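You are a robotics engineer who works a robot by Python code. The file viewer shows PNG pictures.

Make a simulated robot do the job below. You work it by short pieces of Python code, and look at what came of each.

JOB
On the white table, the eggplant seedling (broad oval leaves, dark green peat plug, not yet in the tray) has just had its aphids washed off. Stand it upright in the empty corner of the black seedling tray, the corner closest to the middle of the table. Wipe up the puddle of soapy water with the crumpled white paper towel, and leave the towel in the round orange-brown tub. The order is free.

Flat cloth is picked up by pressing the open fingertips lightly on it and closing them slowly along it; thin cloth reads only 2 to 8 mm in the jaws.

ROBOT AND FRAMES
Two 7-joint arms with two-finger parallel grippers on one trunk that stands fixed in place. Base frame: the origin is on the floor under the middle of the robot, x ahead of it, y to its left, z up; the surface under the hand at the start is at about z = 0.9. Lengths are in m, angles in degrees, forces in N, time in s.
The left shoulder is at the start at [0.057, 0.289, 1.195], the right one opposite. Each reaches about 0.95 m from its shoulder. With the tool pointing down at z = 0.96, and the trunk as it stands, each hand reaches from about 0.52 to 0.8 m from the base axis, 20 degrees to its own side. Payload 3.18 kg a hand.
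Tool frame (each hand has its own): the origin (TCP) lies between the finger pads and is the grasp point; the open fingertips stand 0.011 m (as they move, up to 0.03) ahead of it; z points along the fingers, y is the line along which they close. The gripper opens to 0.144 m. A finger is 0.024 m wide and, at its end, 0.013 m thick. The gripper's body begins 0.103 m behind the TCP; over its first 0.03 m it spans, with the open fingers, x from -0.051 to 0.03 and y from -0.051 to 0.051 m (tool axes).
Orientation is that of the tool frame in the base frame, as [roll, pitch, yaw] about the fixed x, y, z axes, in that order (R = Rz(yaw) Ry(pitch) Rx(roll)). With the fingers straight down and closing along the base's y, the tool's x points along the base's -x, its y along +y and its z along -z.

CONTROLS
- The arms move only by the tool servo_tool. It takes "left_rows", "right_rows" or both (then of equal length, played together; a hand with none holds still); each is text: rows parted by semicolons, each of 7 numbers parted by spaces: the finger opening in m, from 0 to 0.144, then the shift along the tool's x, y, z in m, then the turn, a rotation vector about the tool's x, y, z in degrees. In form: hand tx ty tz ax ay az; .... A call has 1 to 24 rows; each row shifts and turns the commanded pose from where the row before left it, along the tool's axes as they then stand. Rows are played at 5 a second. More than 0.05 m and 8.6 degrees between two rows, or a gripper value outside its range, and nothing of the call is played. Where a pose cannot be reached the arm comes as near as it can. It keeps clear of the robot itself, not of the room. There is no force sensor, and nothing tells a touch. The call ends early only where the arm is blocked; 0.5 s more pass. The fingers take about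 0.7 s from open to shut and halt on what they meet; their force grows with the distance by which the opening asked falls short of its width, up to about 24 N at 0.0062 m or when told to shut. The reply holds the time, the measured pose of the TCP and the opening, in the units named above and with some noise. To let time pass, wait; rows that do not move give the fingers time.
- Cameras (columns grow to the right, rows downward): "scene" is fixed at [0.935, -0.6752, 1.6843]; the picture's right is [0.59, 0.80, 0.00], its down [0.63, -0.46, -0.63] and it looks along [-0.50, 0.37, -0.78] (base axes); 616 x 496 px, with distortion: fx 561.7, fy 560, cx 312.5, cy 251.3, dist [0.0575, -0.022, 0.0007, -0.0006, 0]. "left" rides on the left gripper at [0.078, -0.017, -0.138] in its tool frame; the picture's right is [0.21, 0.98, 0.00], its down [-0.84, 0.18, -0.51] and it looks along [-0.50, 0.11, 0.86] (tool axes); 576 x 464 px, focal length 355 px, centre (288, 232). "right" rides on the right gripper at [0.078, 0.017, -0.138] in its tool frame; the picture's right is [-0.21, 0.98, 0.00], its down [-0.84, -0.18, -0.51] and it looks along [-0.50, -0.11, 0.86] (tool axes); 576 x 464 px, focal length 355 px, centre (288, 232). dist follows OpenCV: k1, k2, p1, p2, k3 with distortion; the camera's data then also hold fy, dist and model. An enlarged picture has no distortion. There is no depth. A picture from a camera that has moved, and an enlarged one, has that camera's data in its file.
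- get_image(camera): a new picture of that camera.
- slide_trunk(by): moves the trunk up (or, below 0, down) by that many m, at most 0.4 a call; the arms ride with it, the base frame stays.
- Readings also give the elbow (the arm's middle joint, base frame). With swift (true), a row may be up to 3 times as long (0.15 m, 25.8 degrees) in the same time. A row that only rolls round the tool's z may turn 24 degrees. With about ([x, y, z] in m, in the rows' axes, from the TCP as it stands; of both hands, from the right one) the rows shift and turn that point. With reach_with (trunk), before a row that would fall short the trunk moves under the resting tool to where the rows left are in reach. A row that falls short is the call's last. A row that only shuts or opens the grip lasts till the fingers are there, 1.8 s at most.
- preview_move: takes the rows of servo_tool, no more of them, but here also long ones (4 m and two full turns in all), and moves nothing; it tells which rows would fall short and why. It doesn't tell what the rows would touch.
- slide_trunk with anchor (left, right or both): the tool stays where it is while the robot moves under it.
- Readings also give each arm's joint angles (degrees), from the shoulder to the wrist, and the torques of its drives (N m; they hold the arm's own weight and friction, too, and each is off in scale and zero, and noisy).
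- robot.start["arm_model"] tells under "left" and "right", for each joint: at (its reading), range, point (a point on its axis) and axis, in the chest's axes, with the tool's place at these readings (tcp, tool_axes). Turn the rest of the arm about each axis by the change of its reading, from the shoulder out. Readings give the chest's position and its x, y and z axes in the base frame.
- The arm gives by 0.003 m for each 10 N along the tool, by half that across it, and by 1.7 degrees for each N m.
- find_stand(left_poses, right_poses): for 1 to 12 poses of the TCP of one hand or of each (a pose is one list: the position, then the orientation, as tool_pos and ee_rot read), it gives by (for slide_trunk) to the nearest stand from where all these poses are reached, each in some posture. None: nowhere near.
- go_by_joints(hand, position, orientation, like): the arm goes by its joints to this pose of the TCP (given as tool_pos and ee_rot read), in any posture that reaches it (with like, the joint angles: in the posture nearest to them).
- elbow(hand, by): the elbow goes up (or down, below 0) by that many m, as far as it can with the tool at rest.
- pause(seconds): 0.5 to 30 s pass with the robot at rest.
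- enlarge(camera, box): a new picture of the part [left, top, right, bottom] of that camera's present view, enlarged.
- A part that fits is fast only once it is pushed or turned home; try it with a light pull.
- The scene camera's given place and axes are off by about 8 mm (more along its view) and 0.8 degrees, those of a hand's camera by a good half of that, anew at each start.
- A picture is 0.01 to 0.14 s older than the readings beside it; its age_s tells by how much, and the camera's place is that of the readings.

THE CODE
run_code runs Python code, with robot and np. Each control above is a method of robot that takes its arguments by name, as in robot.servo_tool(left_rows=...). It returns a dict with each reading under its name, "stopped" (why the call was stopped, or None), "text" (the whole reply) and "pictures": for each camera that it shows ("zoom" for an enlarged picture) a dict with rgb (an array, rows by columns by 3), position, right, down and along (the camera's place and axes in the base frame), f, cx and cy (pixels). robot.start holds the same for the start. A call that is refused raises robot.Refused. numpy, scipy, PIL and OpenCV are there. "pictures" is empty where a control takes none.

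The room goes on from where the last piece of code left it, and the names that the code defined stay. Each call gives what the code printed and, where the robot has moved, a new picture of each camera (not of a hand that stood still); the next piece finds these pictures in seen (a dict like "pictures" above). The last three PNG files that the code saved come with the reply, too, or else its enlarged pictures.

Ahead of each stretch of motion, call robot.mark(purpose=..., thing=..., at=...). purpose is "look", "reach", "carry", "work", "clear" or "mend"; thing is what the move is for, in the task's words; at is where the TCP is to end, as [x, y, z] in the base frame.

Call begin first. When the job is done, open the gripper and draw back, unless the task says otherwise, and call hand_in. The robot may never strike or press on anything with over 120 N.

Request:
begin()

```text
The code runs in /workdir/runs/start0.
time_s: 0.0
left_tool_pos: [0.4115, -0.0782, 1.198]
left_ee_rot: [-179.9, 0.0, -180.0]
left_finger_gap: 0.1441
left_joint angles: [120.6, -1.4, -81.7, 82.0, -105.9, 124.9, -135.6]
left_joint torques: [24.06, 3.94, 6.29, -4.48, 0.02, 0.02, -0.15]
left_elbow: [0.3715, 0.2528, 1.3716]
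right_tool_pos: [0.3707, -0.5759, 1.2187]
right_ee_rot: [179.9, -0.1, -180.0]
right_finger_gap: 0.1437
right_joint angles: [109.6, -6.3, 63.0, 97.8, 2.4, 152.6, 15.0]
right_joint torques: [17.87, -2.42, -9.66, -1.34, -0.27, 0.05, 0.12]
right_elbow: [0.399, -0.2757, 1.3173]
trunk travel left (down, up): [-0.275, 0.094]
chest position: [0.0365, -0.0008, 1.1953]
chest axes: [[0.9995, 0.0, -0.033], [0.0, 1.0, 0.0], [0.033, 0.0, 0.9995]]
at 0 s; pictures: scene, right, left
```

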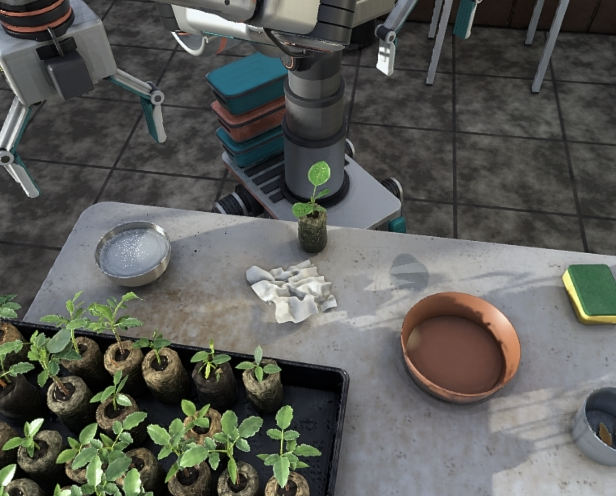

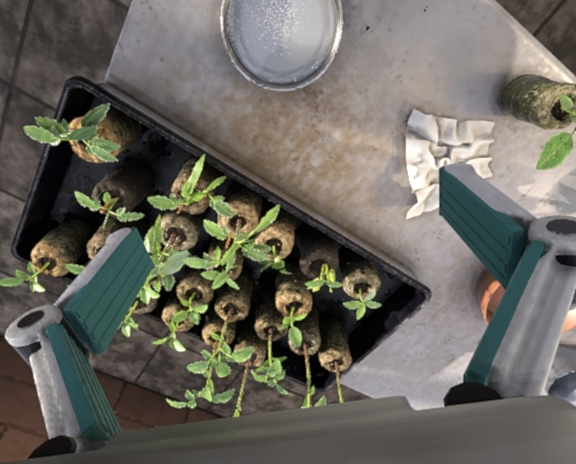

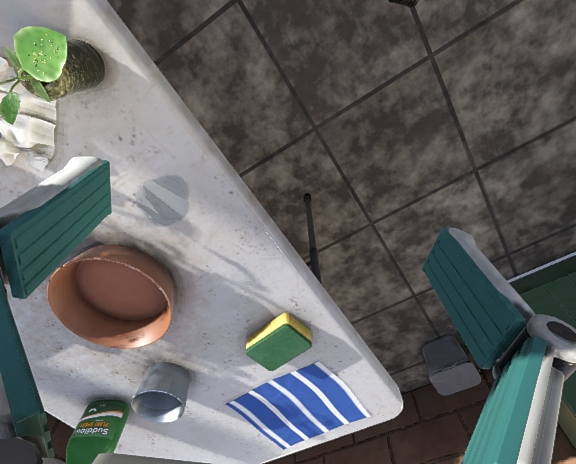

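```python
import numpy as np, cv2
from PIL import Image
print(robot.start.keys())
for k,v in robot.start['pictures'].items():
    print(k,{a:(b if a!='rgb' else b.shape) for a,b in v.items()})
print(robot.start['arm_model'])
print(robot.start['text'])
S0=robot.start['pictures']
z1=robot.enlarge(camera='scene',box=[230,140,390,340])
z2=robot.enlarge(camera='scene',box=[200,320,400,490])
z3=robot.enlarge(camera='scene',box=[360,230,540,410])
for z in (z1,z2,z3):
    print({a:(b if a!='rgb' else b.shape) for a,b in z['pictures']['zoom'].items()})
```

```text
dict_keys(['stopped', 'text', 'time_s', 'left_tool_pos', 'left_ee_rot', 'left_finger_gap', 'left_joint angles', 'left_joint torques', 'left_elbow', 'right_tool_pos', 'right_ee_rot', 'right_finger_gap', 'right_joint angles', 'right_joint torques', 'right_elbow', 'trunk travel left (down, up)', 'chest position', 'chest axes', 'pictures', 'arm_model'])
scene {'position': array([ 0.935 , -0.6752,  1.6843]), 'right': array([0.5949, 0.8038, 0.    ]), 'down': array([ 0.6269, -0.464 , -0.6258]), 'along': array([-0.503 ,  0.3723, -0.78  ]), 'f': 561.7, 'cx': 312.5, 'cy': 251.3, 'fy': 560.0, 'dist': array([ 0.0575, -0.022 ,  0.0007, -0.0006,  0.    ]), 'model': 'radial', 'age_s': 0.044, 'rgb': (496, 616, 3)}
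right {'position': array([ 0.293 , -0.56  ,  1.3582]), 'right': array([ 2.087e-01,  9.780e-01, -5.000e-04]), 'down': array([ 0.843 , -0.1797,  0.507 ]), 'along': array([ 0.4957, -0.1062, -0.8619]), 'f': 354.9, 'cx': 288.0, 'cy': 232.0, 'age_s': 0.033, 'rgb': (464, 576, 3)}
left {'position': array([ 0.335 , -0.0963,  1.3344]), 'right': array([-0.2106,  0.9776, -0.0037]), 'down': array([0.8429, 0.1835, 0.5059]), 'along': array([ 0.4952,  0.1035, -0.8626]), 'f': 354.9, 'cx': 288.0, 'cy': 232.0, 'age_s': 0.038, 'rgb': (464, 576, 3)}
{'left': {'at': [120.6, -1.37, -81.73, 82.01, -105.88, 124.89, -135.56], 'range': [[-66.0, 170.0], [-23.0, 147.0], [-147.0, 147.0], [2.0, 144.0], [-164.0, 164.0], [-164.0, 164.0], [-172.0, 172.0]], 'point': [[0.02, 0.2156, 0.0], [0.02, 0.2886, 0.0], [0.114, 0.2859, 0.0556], [0.3303, 0.2489, 0.1887], [0.3602, 0.1467, 0.2235], [0.3664, -0.0779, 0.2649], [0.3681, -0.078, 0.21]], 'axis': [[0.0, -1.0, 0.0], [-0.5091, 0.0, 0.8607], [-0.8605, 0.024, -0.5089], [0.5008, -0.1438, -0.8535], [-0.0268, 0.9831, -0.1813], [0.5885, 0.6205, 0.5184], [-0.0322, 0.0016, 0.9995]], 'slides': [False, False, False, False, False, False, False], 'tcp': [0.3744, -0.0783, 0.0141], 'tool_axes': [[-0.9995, -0.0023, -0.0322], [-0.0022, 1.0, -0.0017], [0.0322, -0.0016, -0.9995]]}, 'right': {'at': [109.6, -6.35, 63.03, 97.81, 2.39, 152.64, 14.99], 'range': [[-66.0, 170.0], [-23.0, 147.0], [-147.0, 147.0], [2.0, 144.0], [-164.0, 164.0], [-164.0, 164.0], [-172.0, 172.0]], 'point': [[0.02, -0.2157, 0.0], [0.02, -0.2886, 0.0], [0.1223, -0.2765, 0.0364], [0.359, -0.276, 0.1357], [0.3678, -0.3724, 0.1922], [0.3253, -0.5763, 0.286], [0.327, -0.5763, 0.231]], 'axis': [[0.0, -1.0, 0.0], [0.3354, 0.0, -0.9421], [0.9363, 0.1106, 0.3333], [0.3461, -0.4507, -0.8228], [-0.1859, -0.8926, 0.4108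], [0.2397, -0.8368, -0.4922], [0.0315, -0.0007, -0.9995]], 'slides': [False, False, False, False, False, False, False], 'tcp': [0.3332, -0.5765, 0.0351], 'tool_axes': [[-0.9995, -0.0002, -0.0315], [-0.0002, 1.0, -0.0007], [0.0315, -0.0007, -0.9995]]}}
time_s: 0.0
left_tool_pos: [0.4115, -0.0782, 1.198]
left_ee_rot: [-179.9, 0.0, -180.0]
left_finger_gap: 0.1441
left_joint angles: [120.6, -1.4, -81.7, 82.0, -105.9, 124.9, -135.6]
left_joint torques: [24.06, 3.94, 6.29, -4.48, 0.02, 0.02, -0.15]
left_elbow: [0.3715, 0.2528, 1.3716]
right_tool_pos: [0.3707, -0.5759, 1.2187]
right_ee_rot: [179.9, -0.1, -180.0]
right_finger_gap: 0.1437
right_joint angles: [109.6, -6.3, 63.0, 97.8, 2.4, 152.6, 15.0]
right_joint torques: [17.87, -2.42, -9.66, -1.34, -0.27, 0.05, 0.12]
right_elbow: [0.399, -0.2757, 1.3173]
trunk travel left (down, up): [-0.275, 0.094]
chest position: [0.0365, -0.0008, 1.1953]
chest axes: [[0.9995, 0.0, -0.033], [0.0, 1.0, 0.0], [0.033, 0.0, 0.9995]]
{'position': array([ 0.935 , -0.6752,  1.6843]), 'right': array([0.5949, 0.8038, 0.    ]), 'down': array([ 0.6269, -0.464 , -0.6258]), 'along': array([-0.503 ,  0.3723, -0.78  ]), 'f': 1403.7, 'cx': 314.0, 'cy': 278.4, 'age_s': 0.044, 'rgb': (500, 616, 3)}
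{'position': array([ 0.935 , -0.6752,  1.6843]), 'right': array([0.5949, 0.8038, 0.    ]), 'down': array([ 0.6269, -0.464 , -0.6258]), 'along': array([-0.503 ,  0.3723, -0.78  ]), 'f': 1671.1, 'cx': 344.7, 'cy': -204.5, 'age_s': 0.044, 'rgb': (500, 616, 3)}
{'position': array([ 0.935 , -0.6752,  1.6843]), 'right': array([0.5949, 0.8038, 0.    ]), 'down': array([ 0.6269, -0.464 , -0.6258]), 'along': array([-0.503 ,  0.3723, -0.78  ]), 'f': 1564.4, 'cx': -72.2, 'cy': 59.4, 'age_s': 0.044, 'rgb': (500, 616, 3)}
at 0 s; pictures: 002_zoom.png, 003_zoom.png, 004_zoom.png
```

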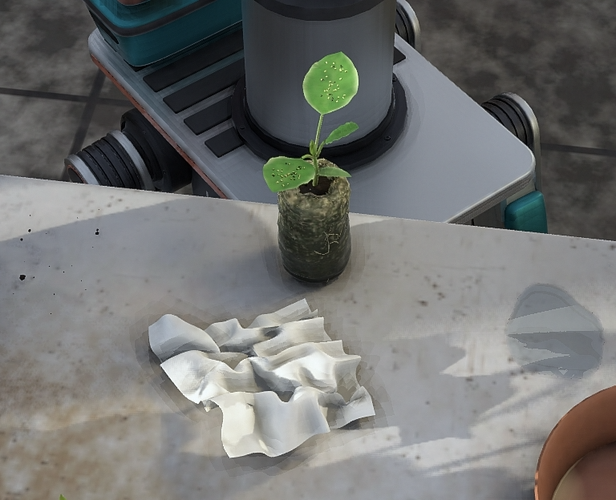

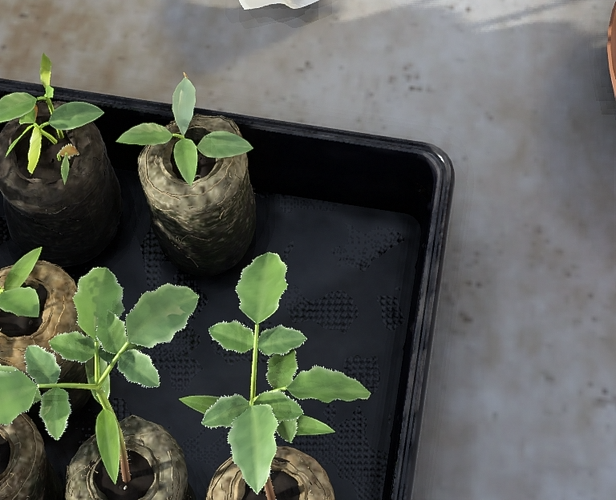

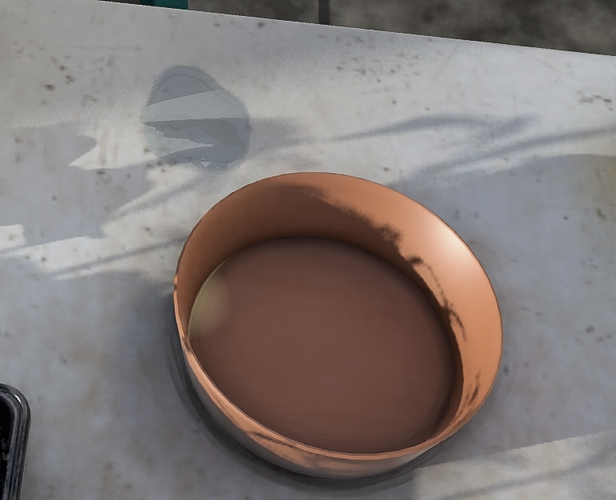

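```python
Z={}
Z['s1'],Z['s2'],Z['s3']=[z['pictures']['zoom'] for z in (z1,z2,z3)]
Z['r1']=robot.enlarge(camera='right',box=[390,50,576,230])['pictures']['zoom']
Z['r2']=robot.enlarge(camera='right',box=[290,230,470,410])['pictures']['zoom']
Z['l1']=robot.enlarge(camera='left',box=[0,10,220,240])['pictures']['zoom']
for k in ('r1','r2','l1'): print({a:(b if a!='rgb' else b.shape) for a,b in Z[k].items()})
```

```text
{'position': array([ 0.293 , -0.56  ,  1.3582]), 'right': array([ 2.087e-01,  9.780e-01, -5.000e-04]), 'down': array([ 0.843 , -0.1797,  0.507 ]), 'along': array([ 0.4957, -0.1062, -0.8619]), 'f': 914.7, 'cx': -166.4, 'cy': 469.2, 'age_s': 0.033, 'rgb': (464, 576, 3)}
{'position': array([ 0.293 , -0.56  ,  1.3582]), 'right': array([ 2.087e-01,  9.780e-01, -5.000e-04]), 'down': array([ 0.843 , -0.1797,  0.507 ]), 'along': array([ 0.4957, -0.1062, -0.8619]), 'f': 914.7, 'cx': 50.8, 'cy': 5.2, 'age_s': 0.033, 'rgb': (464, 576, 3)}
{'position': array([ 0.335 , -0.0963,  1.3344]), 'right': array([-0.2106,  0.9776, -0.0037]), 'down': array([0.8429, 0.1835, 0.5059]), 'along': array([ 0.4952,  0.1035, -0.8626]), 'f': 715.9, 'cx': 581.0, 'cy': 447.9, 'age_s': 0.038, 'rgb': (464, 576, 3)}
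at 0 s; pictures: 005_zoom.png, 006_zoom.png, 007_zoom.png
```

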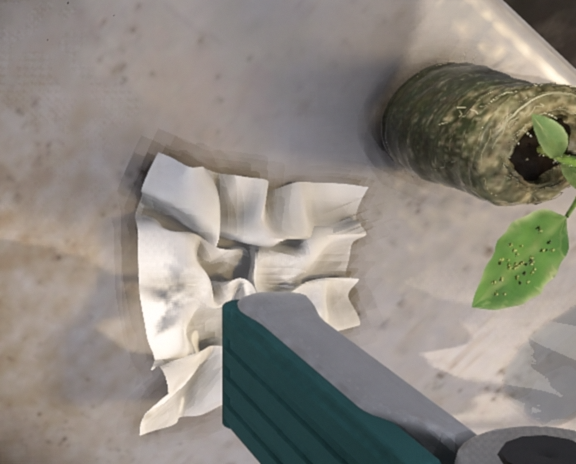

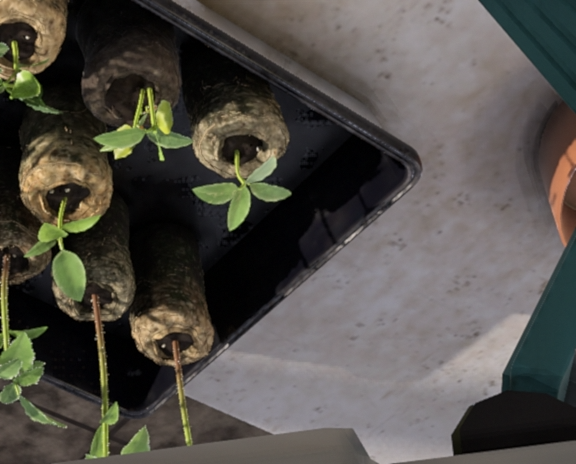

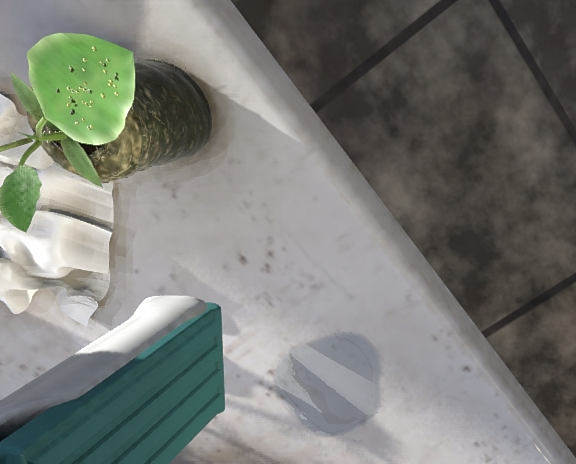

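```python
from scipy.spatial.transform import Rotation as Rot
np.set_printoptions(precision=4,suppress=True,linewidth=160)
def ray(c,u,v):
    if 'dist' in c:
        K=np.array([[c['f'],0,c['cx']],[0,c['fy'],c['cy']],[0,0,1]])
        x,y=cv2.undistortPoints(np.array([[[u,v]]],float),K,np.array(c['dist']))[0,0]
    else:
        x,y=(u-c['cx'])/c['f'],(v-c['cy'])/c['f']
    d=x*np.array(c['right'])+y*np.array(c['down'])+np.array(c['along'])
    return np.array(c['position']),d/np.linalg.norm(d)
def onz(c,u,v,z):
    o,d=ray(c,u,v); return o+d*(z-o[2])/d[2]
def proj(c,p):
    q=np.array(p)-c['position']; z=q@c['along']; x=q@c['right']/z; y=q@c['down']/z
    if 'dist' in c:
        k1,k2,p1,p2,k3=c['dist']; r2=x*x+y*y; s=1+k1*r2+k2*r2*r2
        x,y=x*s+2*p1*x*y+p2*(r2+2*x*x),y*s+p1*(r2+2*y*y)+2*p2*x*y
        return np.array([c['cx']+c['f']*x,c['cy']+c['fy']*y])
    return np.array([c['cx']+c['f']*x,c['cy']+c['f']*y])
def tri(*obs):
    A=np.zeros((3,3));b=np.zeros(3);R=[]
    for c,u,v in obs:
        o,d=ray(c,u,v);M=np.eye(3)-np.outer(d,d);A+=M;b+=M@o;R.append((o,M))
    p=np.linalg.solve(A,b)
    return p,np.array([np.linalg.norm(M@(p-o)) for o,M in R])
print('towel corner A',tri((Z['s1'],149,328),(Z['r1'],158,153)))
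print('towel corner B',tri((Z['s1'],305,299),(Z['r1'],368,186)))
print('towel corner C',tri((Z['s1'],230,457),(Z['r1'],140,435)))
print('tray corner',tri((Z['s2'],445,150),(Z['r2'],419,158)))
print('puddle',tri((Z['s3'],197,118),(Z['l1'],330,383)))
print('plug top',tri((Z['s1'],315,184),(Z['r1'],548,153)))
print('leaf tip',tri((Z['s1'],268,190),(Z['r1'],474,307),(Z['l1'],22,231)))
print('neighbor stem',tri((Z['s2'],186,150),(Z['r2'],238,158)))
print('sponge',tri((S0['scene'],568,266),(S0['left'],246,346)))
```

```text
towel corner A (array([ 0.4108, -0.4292,  0.9202]), array([0.0029, 0.0029]))
towel corner B (array([ 0.4495, -0.3273,  0.9122]), array([0.0042, 0.0042]))
towel corner C (array([ 0.5423, -0.4509,  0.948 ]), array([0.0027, 0.0027]))
tray corner (array([ 0.6682, -0.4221,  0.9548]), array([0.0041, 0.0041]))
puddle (array([ 0.5689, -0.2092,  0.9144]), array([0.008, 0.008]))
plug top (array([ 0.4239, -0.2991,  0.9892]), array([0.004, 0.004]))
leaf tip (array([ 0.4562, -0.3373,  1.0235]), array([0.0197, 0.0128, 0.0187]))
neighbor stem (array([ 0.6122, -0.5279,  0.9935]), array([0.0021, 0.0021]))
sponge (array([ 0.7399, -0.0623,  0.9895]), array([0.0144, 0.0144]))
at 0 s; pictures: none, as the robot has not moved
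```

```python
def projN(c,P):
    q=P-c['position']; z=q@c['along']; x=q@c['right']/z; y=q@c['down']/z
    if 'dist' in c:
        k1,k2,p1,p2,k3=c['dist']; r2=x*x+y*y; s=1+k1*r2+k2*r2*r2
        x,y=x*s+2*p1*x*y+p2*(r2+2*x*x),y*s+p1*(r2+2*y*y)+2*p2*x*y
        return c['cx']+c['f']*x,c['cy']+c['fy']*y
    return c['cx']+c['f']*x,c['cy']+c['f']*y
def ortho(c,z,xr=(0.25,0.95),yr=(-0.85,0.05),res=0.001,grid=0.05):
    xs=np.arange(xr[1],xr[0],-res); ys=np.arange(yr[1],yr[0],-res)
    X,Y=np.meshgrid(xs,ys,indexing='ij'); P=np.stack([X,Y,np.full_like(X,z)],-1)
    u,v=projN(c,P)
    im=cv2.remap(c['rgb'],u.astype('f4'),v.astype('f4'),cv2.INTER_CUBIC)
    for x in np.arange(np.ceil(xr[0]/grid)*grid,xr[1],grid):
        r=int(round((xr[1]-x)/res)); ov=im.copy(); cv2.line(ov,(0,r),(im.shape[1],r),(0,255,255),1); im=cv2.addWeighted(im,.7,ov,.3,0); cv2.putText(im,'%.2f'%x,(0,r),0,.35,(255,255,0))
    for y in np.arange(np.ceil(yr[0]/grid)*grid,yr[1],grid):
        r=int(round((yr[1]-y)/res)); ov=im.copy(); cv2.line(ov,(r,0),(r,im.shape[0]),(0,255,255),1); im=cv2.addWeighted(im,.7,ov,.3,0); cv2.putText(im,'%.2f'%y,(r,10),0,.35,(255,255,0))
    return im
for k in S0: Image.fromarray(ortho(S0[k],0.905)).save(f'o_{k}.png')
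```

```text
at 0 s; pictures: o_scene.png, o_right.png, o_left.png
```

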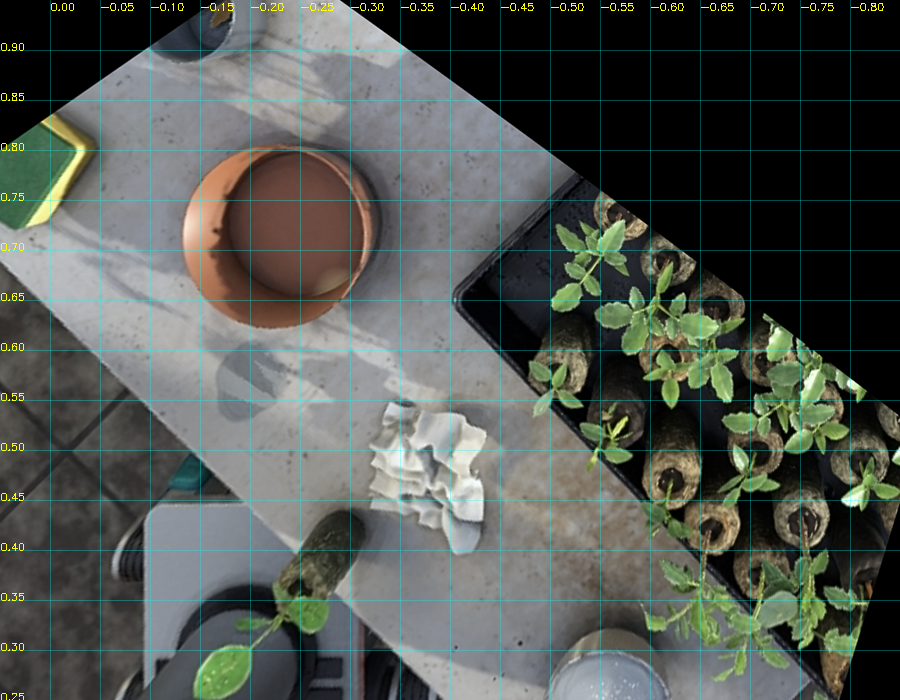

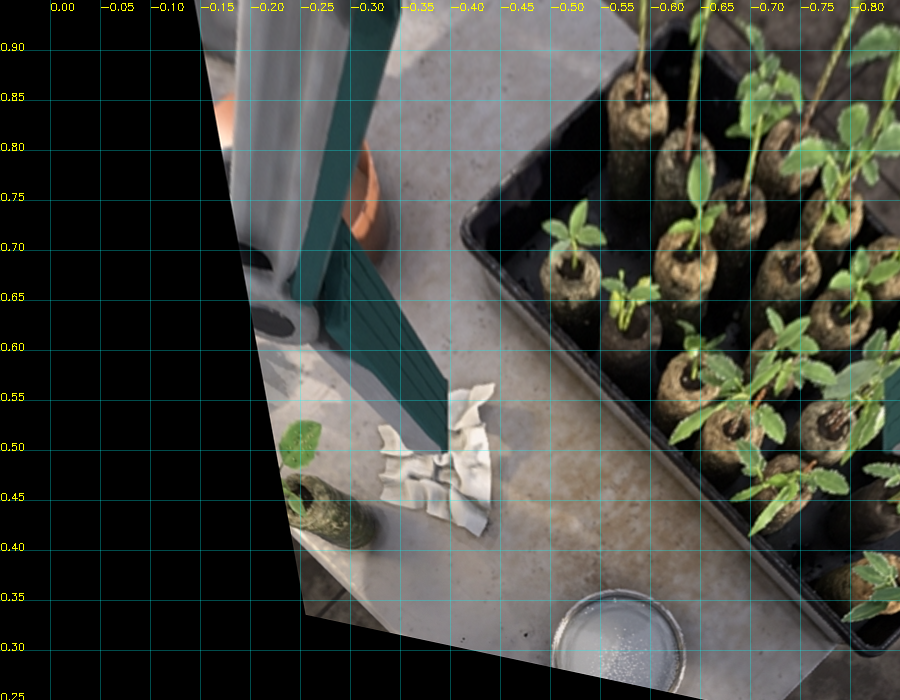

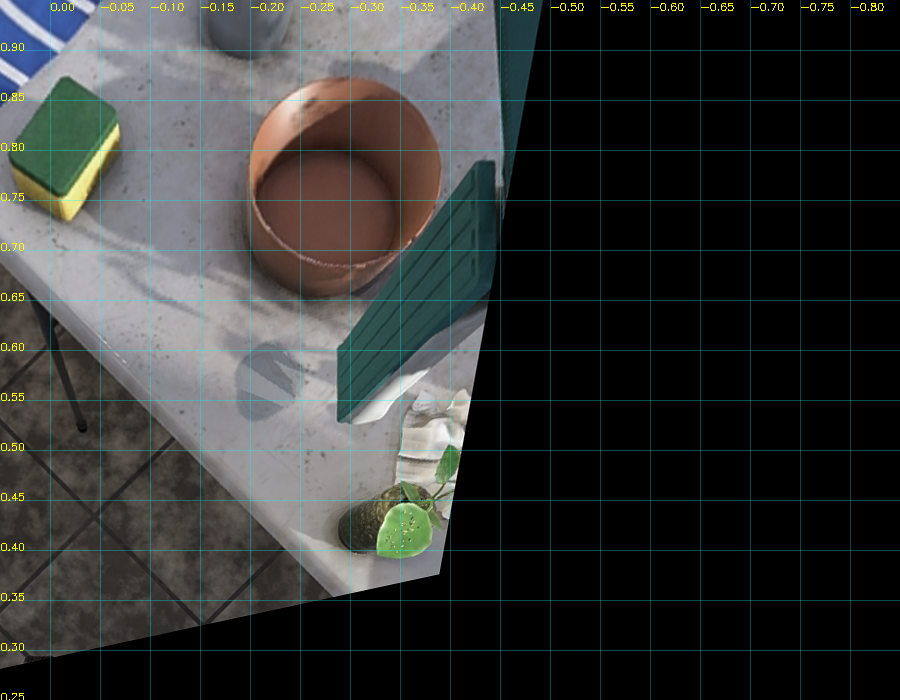

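```python
def zoom(cam,box): return robot.enlarge(camera=cam,box=list(box))['pictures']['zoom']
Z['sg']=zoom('scene',[0,0,220,210])
Z['ss']=zoom('scene',[260,155,370,260])
Z['sl']=zoom('scene',[340,0,500,110])
for k in ('sg','ss','sl'): print({a:b for a,b in Z[k].items() if a in('f','cx','cy')})
```

```text
{'f': 1348.5, 'cx': 740.5, 'cy': 598.6}
{'f': 2671.3, 'cx': 296.0, 'cy': 458.8}
{'f': 2180.8, 'cx': -106.1, 'cy': 973.0}
at 0 s; pictures: 008_zoom.png, 009_zoom.png, 010_zoom.png
```

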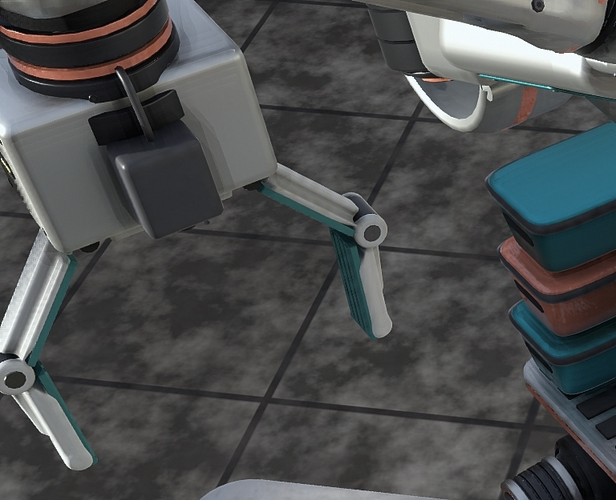

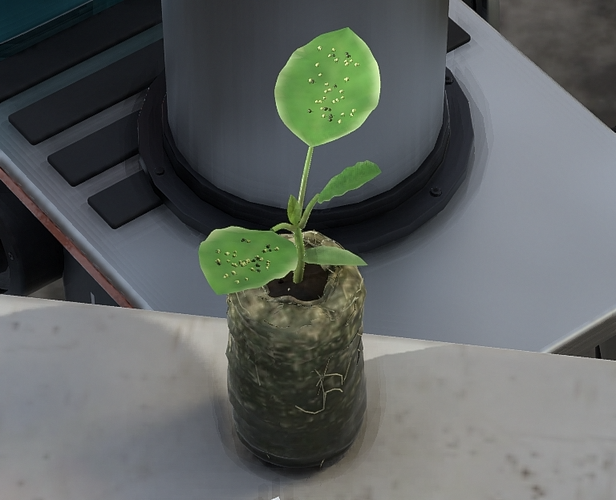

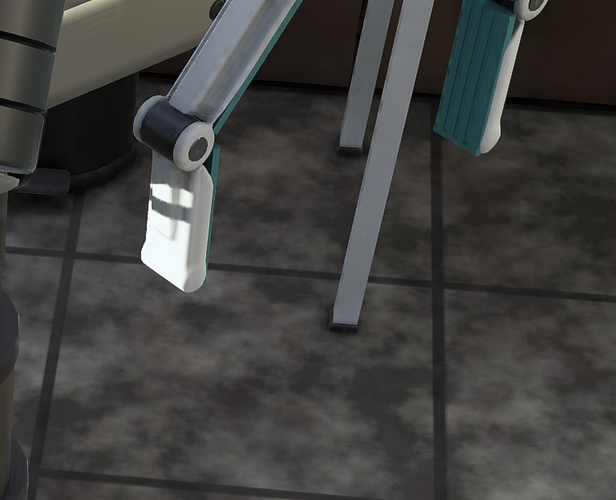

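```python
def Rof(rpy): return Rot.from_euler('xyz',rpy,degrees=True).as_matrix()
st=robot.start
for h,zk in (('right','sg'),('left','sl')):
    p=np.array(st[h+'_tool_pos']);R=Rof(st[h+'_ee_rot'])
    for sy in (1,-1):
        for sx in (1,-1):
            P=p+R@np.array([sx*.012,sy*.072,.011])
            print(h,sx,sy,proj(Z[zk],P),proj(S0[h],P))
# hi-res mosaics
def mosaic(cam,box,nx,ny):
    l,t,r,b=box; T=[]
    for i in range(nx):
        for j in range(ny):
            T.append(zoom(cam,[int(l+(r-l)*i/nx),int(t+(b-t)*j/ny),int(l+(r-l)*(i+1)/nx),int(t+(b-t)*(j+1)/ny)]))
    return T
def orthoM(T,z,xr,yr,res):
    xs=np.arange(xr[1],xr[0],-res); ys=np.arange(yr[1],yr[0],-res)
    X,Y=np.meshgrid(xs,ys,indexing='ij'); P=np.stack([X,Y,np.full_like(X,z)],-1)
    out=np.zeros(X.shape+(3,),np.uint8)
    for c in T:
        u,v=projN(c,P); h,w=c['rgb'].shape[:2]
        m=(u>1)&(u<w-2)&(v>1)&(v<h-2)
        im=cv2.remap(c['rgb'],u.astype('f4'),v.astype('f4'),cv2.INTER_LINEAR)
        out[m]=im[m]
    return out
MS=mosaic('scene',[20,190,616,496],3,2)
MR=mosaic('right',[100,0,576,420],2,2)
ML=mosaic('left',[0,0,410,464],2,2)
xr=(0.25,0.95);yr=(-0.75,0.1)
OS,OR,OL=[orthoM(T,0.905,xr,yr,0.001) for T in (MS,MR,ML)]
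def hp(im):
    g=cv2.cvtColor(im,cv2.COLOR_RGB2GRAY).astype('f4')+5
    return np.clip(128+600*(cv2.GaussianBlur(g,(0,0),.8)/cv2.GaussianBlur(g,(0,0),8)-1),0,255).astype('u1')
for n,o in (('a',OS),('b',OR),('c',OL)): Image.fromarray(hp(o)).save(n+'.png')
```

```text
right 1 1 [359.0887 333.4345] [444.0302 161.6856]
right -1 1 [379.644  357.4535] [443.529  209.3409]
right 1 -1 [ 96.4588 446.7704] [138.8351 221.2605]
right -1 -1 [113.8862 474.8016] [158.2088 261.0195]
left 1 1 [421.1881 167.4241] [446.0019 224.1312]
left -1 1 [463.1208 193.2382] [425.6497 264.4463]
left 1 -1 [158.4054 287.0852] [135.8819 162.5158]
left -1 -1 [199.2483 316.2704] [135.9671 210.9495]
at 0 s; pictures: a.png, b.png, c.png
```

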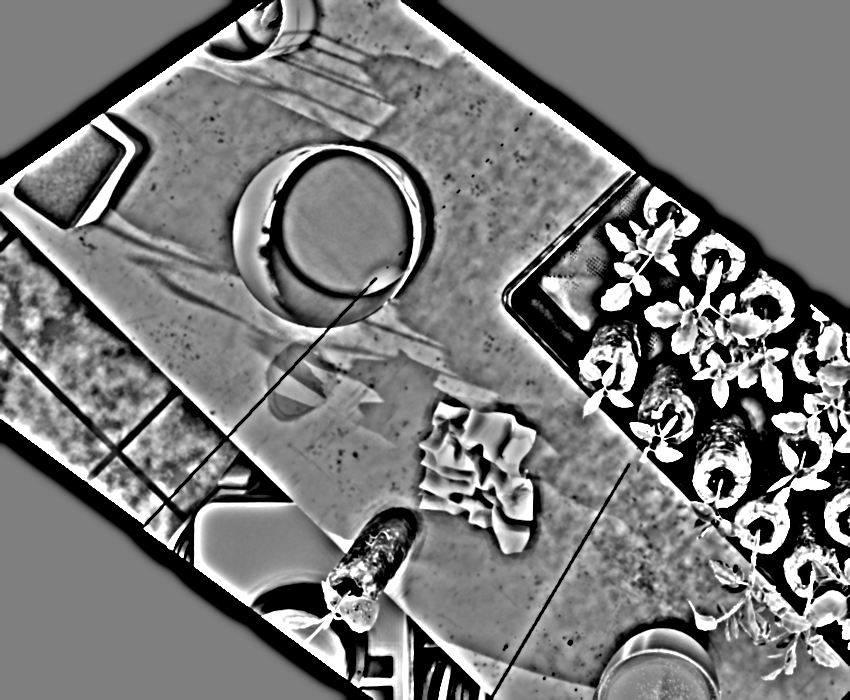

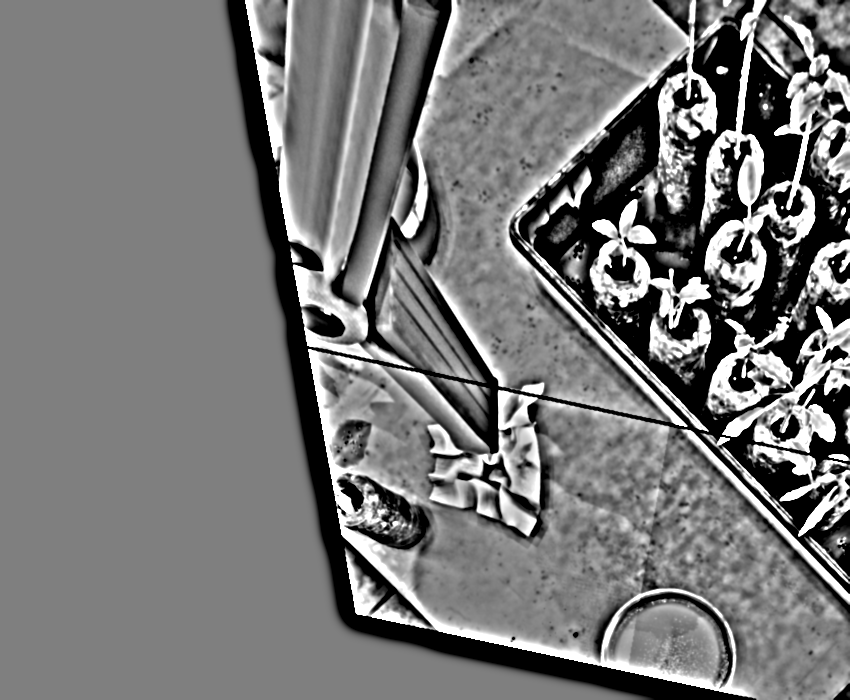

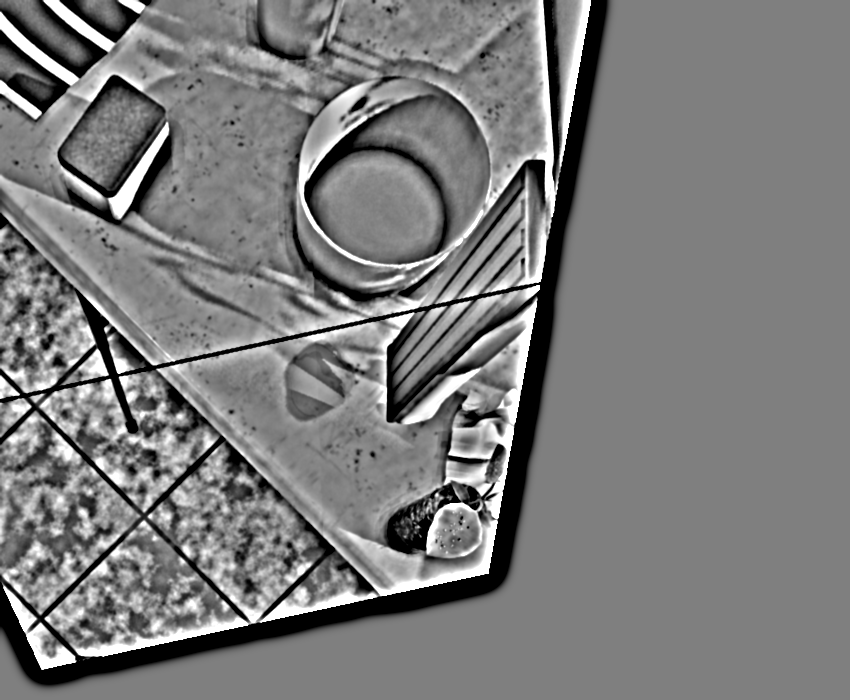

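```python
from scipy.optimize import least_squares
def hpf(im):
    g=cv2.cvtColor(im,cv2.COLOR_RGB2GRAY).astype('f4')+5
    return np.clip(cv2.GaussianBlur(g,(0,0),1)/cv2.GaussianBlur(g,(0,0),5)-1,-.1,.1).astype('f4')
def match(A,B,pts,h=18,s=32):
    a,b=hpf(A),hpf(B);out=[]
    for (u,v) in pts:
        if min(u,v)<h+s or u>a.shape[1]-h-s or v>a.shape[0]-h-s: continue
        r=cv2.matchTemplate(b[v-h-s:v+h+s,u-h-s:u+h+s],a[v-h:v+h,u-h:u+h],cv2.TM_CCOEFF_NORMED)
        _,m,_,(x,y)=cv2.minMaxLoc(r)
        if 0<x<2*s and 0<y<2*s:
            dx=.5*(r[y,x-1]-r[y,x+1])/(r[y,x-1]-2*r[y,x]+r[y,x+1]);dy=.5*(r[y-1,x]-r[y+1,x])/(r[y-1,x]-2*r[y,x]+r[y+1,x])
            out.append((u,v,x-s+dx,y-s+dy,m))
    return np.array(out)
mSR=match(OS,OR,[(570,643),(510,645),(470,180),(500,160),(510,125),(480,225),(540,150),(470,340),(490,370),(580,470),(600,510),(620,560),(590,570),(560,600),(480,600),(650,580),(460,270),(570,190),(440,600)])
mSL=match(OS,OL,[(345,455),(85,250),(165,175),(170,120),(260,430),(190,220),(300,470),(190,330),(230,380),(210,150),(460,70),(500,130),(370,480),(290,385),(380,400)])
print(mSR);print(mSL)
```

```text
[[570.     643.       5.5479  -7.6702   0.6569]
 [470.     180.       7.3574   6.3418   0.7868]
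 [500.     160.       6.5474   7.156    0.7733]
 [510.     125.       6.2457   7.386    0.8066]
 [480.     225.       6.4018   5.513    0.8112]
 [540.     150.       5.001    6.8163   0.6702]
 [470.     340.     -20.9929  16.1385   0.3125]
 [490.     370.       7.854    1.4839   0.4361]
 [580.     470.       4.9433  -1.5006   0.9641]
 [600.     510.       4.4677  -2.1073   0.3637]
 [620.     560.       3.6543  -4.2943   0.9363]
 [590.     570.       4.5899  -4.8605   0.6834]
 [560.     600.     -11.3085  -8.1753   0.3676]
 [480.     600.       7.3114  -6.157    0.5982]
 [650.     580.       3.1588  -4.6651   0.5952]
 [460.     270.       7.8802   3.8686   0.9052]
 [570.     190.      21.689   27.4357   0.4696]
 [440.     600.       9.5815  -6.6003   0.7265]]
[[345.     455.      17.5328  -0.3587   0.9506]
 [ 85.     250.      22.0637   1.1248   0.9602]
 [165.     175.      21.1585   2.6065   0.7329]
 [170.     120.     -24.2403 -18.9359   0.5123]
 [260.     430.      17.4528  -1.481    0.4496]
 [190.     220.      20.5882   2.0425   0.9459]
 [190.     330.      19.6541  -0.3074   0.7421]
 [230.     380.      19.0024  -0.5461   0.8426]
 [210.     150.      20.1196   3.5221   0.9431]
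 [500.     130.      17.6613   3.5879   0.73  ]
 [370.     480.      17.1972  -0.4886   0.8604]
 [290.     385.      18.8409  -1.9098   0.6294]]
at 0 s; pictures: none, as the robot has not moved
```

```python
fx=(-1.2,1.4);fy=(-1.3,1.5)
def orthoF(c):
    xs=np.arange(fx[1],fx[0],-.003); ys=np.arange(fy[1],fy[0],-.003)
    X,Y=np.meshgrid(xs,ys,indexing='ij'); P=np.stack([X,Y,0*X],-1)
    u,v=projN(c,P); return cv2.remap(c['rgb'],u.astype('f4'),v.astype('f4'),cv2.INTER_LINEAR)
FS,FR,FL=[orthoF(S0[k]) for k in ('scene','right','left')]
g=[(u,v) for u in range(50,880,30) for v in range(50,820,30)]
fSL=match(FS,FL,g,h=20,s=20); fSR=match(FS,FR,g,h=20,s=20)
fSL=fSL[(fSL[:,4]>.7)];fSR=fSR[fSR[:,4]>.7]
print(fSL);print(fSR)
Image.fromarray(np.hstack([FS,FR,FL])[::2,::2]).save('f.png')
```

```text
[[560.     410.     -15.      16.1615   0.815 ]
 [620.     230.      13.1368 -12.0237   0.7212]]
[[410.     380.       5.      17.9924   0.8718]
 [440.     380.      -4.      18.0402   0.8998]
 [530.     410.      18.      10.4663   1.    ]
 [560.     410.     -12.       7.4802   1.    ]
 [680.     440.       7.      15.4529   1.    ]
 [740.     440.      -6.      17.6329   0.7186]
 [860.     470.     -19.       4.6844   1.    ]]
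at 0 s; pictures: f.png
```

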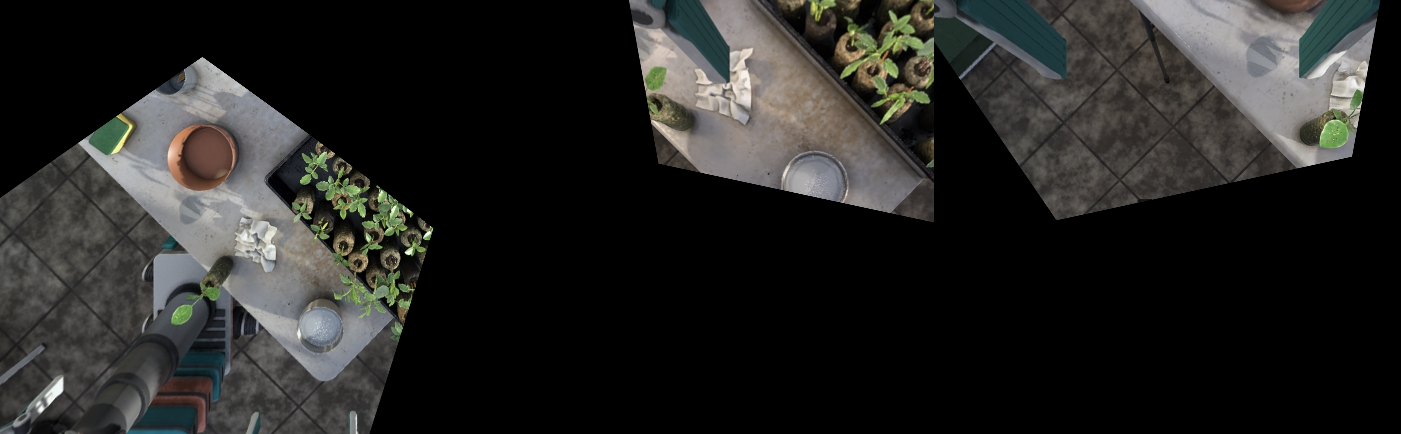

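```python
Z['rf1']=zoom('right',[400,140,520,250])
Z['rf2']=zoom('right',[70,200,190,310])
Z['sf']=zoom('scene',[0,75,180,205])
p=np.array(st['right_tool_pos']);R=Rof(st['right_ee_rot'])
for k in ('rf1','rf2','sf'):
    print(k,{a:b for a,b in Z[k].items() if a in('f','cx','cy')},[proj(Z[k],p+R@np.array([sx*.012,sy*.072,.011])).round(0) for sy in(1,-1) for sx in (1,-1)])
```

```text
rf1 {'f': 1496.9, 'cx': -437.5, 'cy': 388.1} [array([221.,  92.]), array([218., 293.]), array([-1067.,   343.]), array([-985.,  510.])]
rf2 {'f': 1496.9, 'cx': 954.5, 'cy': 135.0} [array([1613., -162.]), array([1610.,   39.]), array([325.,  90.]), array([407., 257.])]
sf {'f': 1964.9, 'cx': 1075.3, 'cy': 637.2} [array([520., 251.]), array([549., 286.]), array([137., 416.]), array([162., 457.])]
at 0 s; pictures: 025_zoom.png, 026_zoom.png, 027_zoom.png
```

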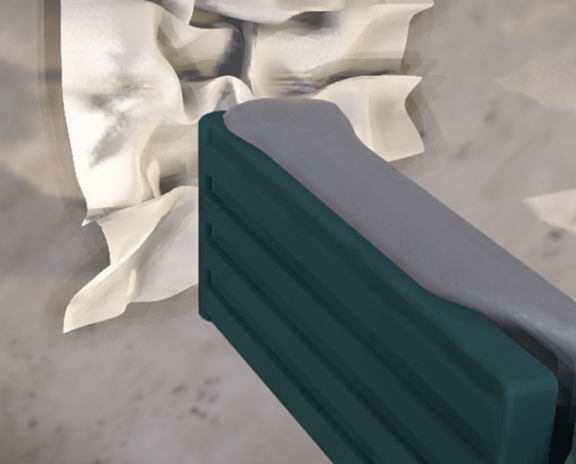

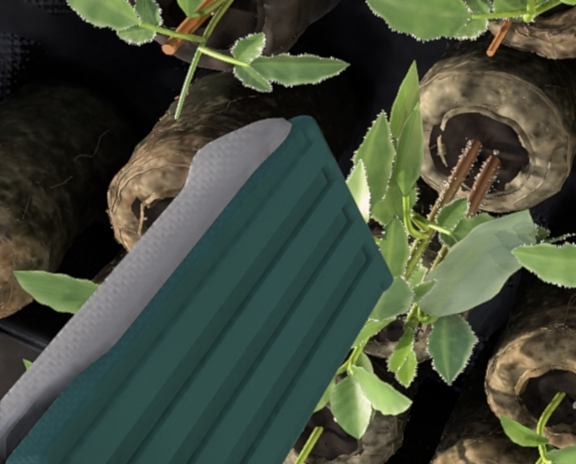

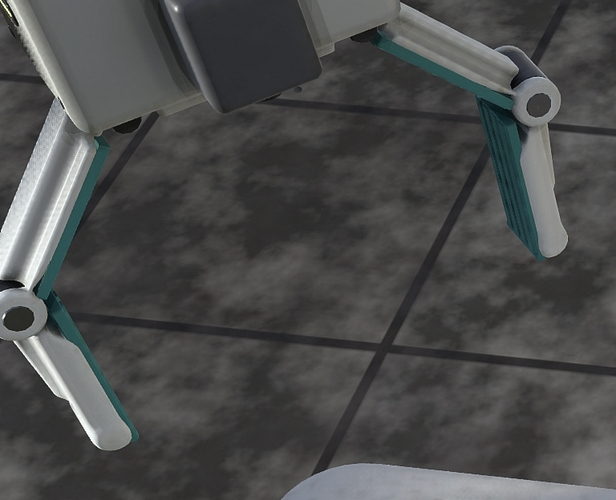

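```python
def corr(c,x):
    # x: shift(3) and rotvec(3, rad) in the camera's own axes
    B=np.stack([c['right'],c['down'],c['along']],1); U,_,Vt=np.linalg.svd(B); B=U@Vt
    B2=B@Rot.from_rotvec(x[3:]).as_matrix(); d=dict(c)
    d['position']=np.array(c['position'])+B@x[:3]; d['right'],d['down'],d['along']=B2.T
    return d
def o2w(u,v): return np.array([xr[1]-v*.001,yr[1]-u*.001,.905])
TM=[]
for m,k in ((mSR,'right'),(mSL,'left')):
    for u,v,du,dv,q in m:
        if q>.59 and not (k=='left' and u==290): TM.append((proj(S0['scene'],o2w(u,v)),k,proj(S0[k],o2w(u+du,v+dv))))
pR=np.array(st['right_tool_pos']);RR=Rof(st['right_ee_rot'])
FO=[('rf1','right',1,1,199,114),('rf1','right',-1,1,198,319),('rf2','right',1,-1,311,114),('rf2','right',-1,-1,394,282),('sf','scene',1,1,508,226),('sf','scene',-1,1,539,262),('sf','scene',-1,-1,141,440)]
def res(x):
    X={'scene':x[:6],'right':x[6:12],'left':x[12:18]}; zt=x[18]; C={k:corr(S0[k],X[k]) for k in X}; r=[]
    for a,k,b in TM: r+=list((onz(C['scene'],*a,zt)-onz(C[k],*b,zt))[:2]/.0006)
    for zk,k,sx,sy,u,v in FO:
        c=corr(Z[zk],X[k]); r+=list((proj(c,pR+RR@np.array([sx*x[20],sy*x[21],x[19]]))-[u,v])/4)
    r+=list(x[:3]/[.005,.005,.009])+list(x[3:6]/np.radians(.55))
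    for o in (6,12): r+=list(x[o:o+3]/.003)+list(x[o+3:o+6]/np.radians(.35))
    r+=[(x[19]-.011)/.002,(x[20]-.012)/.0007,(x[21]-.072)/.001]
    return np.array(r)
x0=np.zeros(22);x0[18:]=[.905,.011,.012,.072]
s=least_squares(res,x0,x_scale=.01);x=s.x
print(x[:6],x[6:12],x[12:18],x[18:]);print(res(x).round(1));print(np.sqrt(np.diag(np.linalg.inv(s.jac.T@s.jac))))
CX={'scene':x[:6].copy(),'right':x[6:12].copy(),'left':x[12:18].copy()};ZT=x[18]
def C(k): return corr(Z[k],CX[{'s':'scene','r':'right','l':'left'}[k[0]]])
print('towel corner A',tri((C('s1'),149,328),(C('r1'),158,153)))
print('towel corner B',tri((C('s1'),305,299),(C('r1'),368,186)))
print('towel corner C',tri((C('s1'),230,457),(C('r1'),140,435)))
print('tray corner',tri((C('s2'),445,150),(C('r2'),419,158)))
print('puddle',tri((C('s3'),197,118),(C('l1'),330,383)))
print('plug top',tri((C('s1'),315,184),(C('r1'),545,150)))
print('leaf tip',tri((C('ss'),218,294),(C('r1'),474,307)))
print('top leaf centre',tri((C('ss'),328,88),(C('l1'),82,88)))
print('stem node',tri((C('ss'),298,228),(C('l1'),39,138)))
print('neighbor stem',tri((C('s2'),186,150),(C('r2'),238,158)))
```

```text
[-0.0028 -0.0026  0.0186 -0.0084  0.0001  0.002 ] [ 0.0018 -0.0016 -0.0023 -0.0006  0.0002  0.0025] [ 0.0037 -0.0006  0.0058 -0.0032  0.0092 -0.0022] [0.9037 0.0087 0.0122 0.0718]
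[-0.8  0.3  0.   0.2  0.5  0.3 -0.6  0.4  0.7 -1.1 -0.5 -0.4  0.6  0.3  0.2 -0.3 -0.1 -0.1  0.  -1.   0.4  0.2  0.1  0.3 -0.5  0.7  0.5  0.4 -0.1 -0.4 -0.1
  0.4  0.   0.4 -0.8 -0.5 -0.3 -0.2  0.6 -0.2 -0.1 -0.1  0.5  0.4 -0.   0.2  0.2 -0.4 -0.1 -0.2  0.3 -0.   0.1  0.1  0.2  0.3 -0.1 -0.  -0.6 -0.5  2.1 -0.9
  0.   0.2  0.6 -0.5 -0.8 -0.1  0.   0.4  1.2 -0.2  1.9 -0.5  1.5 -0.4 -1.2  0.3 -0.2]
[0.0025 0.0022 0.0039 0.0027 0.0025 0.0023 0.0006 0.0009 0.0016 0.0022 0.0027 0.0022 0.0025 0.0019 0.0017 0.0029 0.0024 0.0024 0.0028 0.0015 0.0002 0.0005]
towel corner A (array([ 0.4109, -0.4276,  0.9147]), array([0.0001, 0.0001]))
towel corner B (array([ 0.4496, -0.3269,  0.9085]), array([0.0001, 0.0001]))
towel corner C (array([ 0.5421, -0.4505,  0.9463]), array([0.0001, 0.0001]))
tray corner (array([ 0.6663, -0.4229,  0.9558]), array([0.0012, 0.0012]))
puddle (array([ 0.5693, -0.2064,  0.9044]), array([0.0012, 0.0012]))
plug top (array([ 0.4233, -0.2985,  0.9839]), array([0.0004, 0.0004]))
leaf tip (array([ 0.4557, -0.3541,  1.0422]), array([0.0001, 0.0001]))
top leaf centre (array([ 0.3958, -0.2658,  1.0346]), array([0.0003, 0.0003]))
stem node (array([ 0.4239, -0.2995,  1.0105]), array([0.0003, 0.0003]))
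neighbor stem (array([ 0.6113, -0.5272,  0.9936]), array([0.0005, 0.0005]))
at 0 s; pictures: none, as the robot has not moved
```

```python
MSc=[corr(c,CX['scene']) for c in MS];MRc=[corr(c,CX['right']) for c in MR];MLc=[corr(c,CX['left']) for c in ML]
def gridon(im,xr,yr,res,grid):
    im=im.copy()
    for x in np.arange(np.ceil(xr[0]/grid-1e-6)*grid,xr[1],grid):
        r=int(round((xr[1]-x)/res)); ov=im.copy(); cv2.line(ov,(0,r),(im.shape[1],r),(0,255,255),1); im=cv2.addWeighted(im,.75,ov,.25,0); cv2.putText(im,'%.2f'%x,(0,r),0,.35,(255,255,0))
    for y in np.arange(np.ceil(yr[0]/grid-1e-6)*grid,yr[1],grid):
        r=int(round((yr[1]-y)/res)); ov=im.copy(); cv2.line(ov,(r,0),(r,im.shape[0]),(0,255,255),1); im=cv2.addWeighted(im,.75,ov,.25,0); cv2.putText(im,'%.2f'%y,(r,10),0,.35,(255,255,0))
    return im
def gam(im,g=.6): return (255*(im/255.)**g).astype('u1')
a,b=(0.52,0.84),(-0.70,-0.38)
for n,z in (('t1',0.955),('t2',0.985)):
    Image.fromarray(np.hstack([gridon(gam(orthoM(T,z,a,b,.0005)),a,b,.0005,.02) for T in (MSc,MRc)])).save(n+'.png')
a,b=(0.5,0.85),(-0.38,-0.12)
Image.fromarray(np.hstack([gridon(orthoM(T,z,a,b,.0006),a,b,.0006,.05) for T,z in ((MSc,.965),(MLc,.965),(MLc,ZT))])).save('t3.png')
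```

```text
at 0 s; pictures: t1.png, t2.png, t3.png
```

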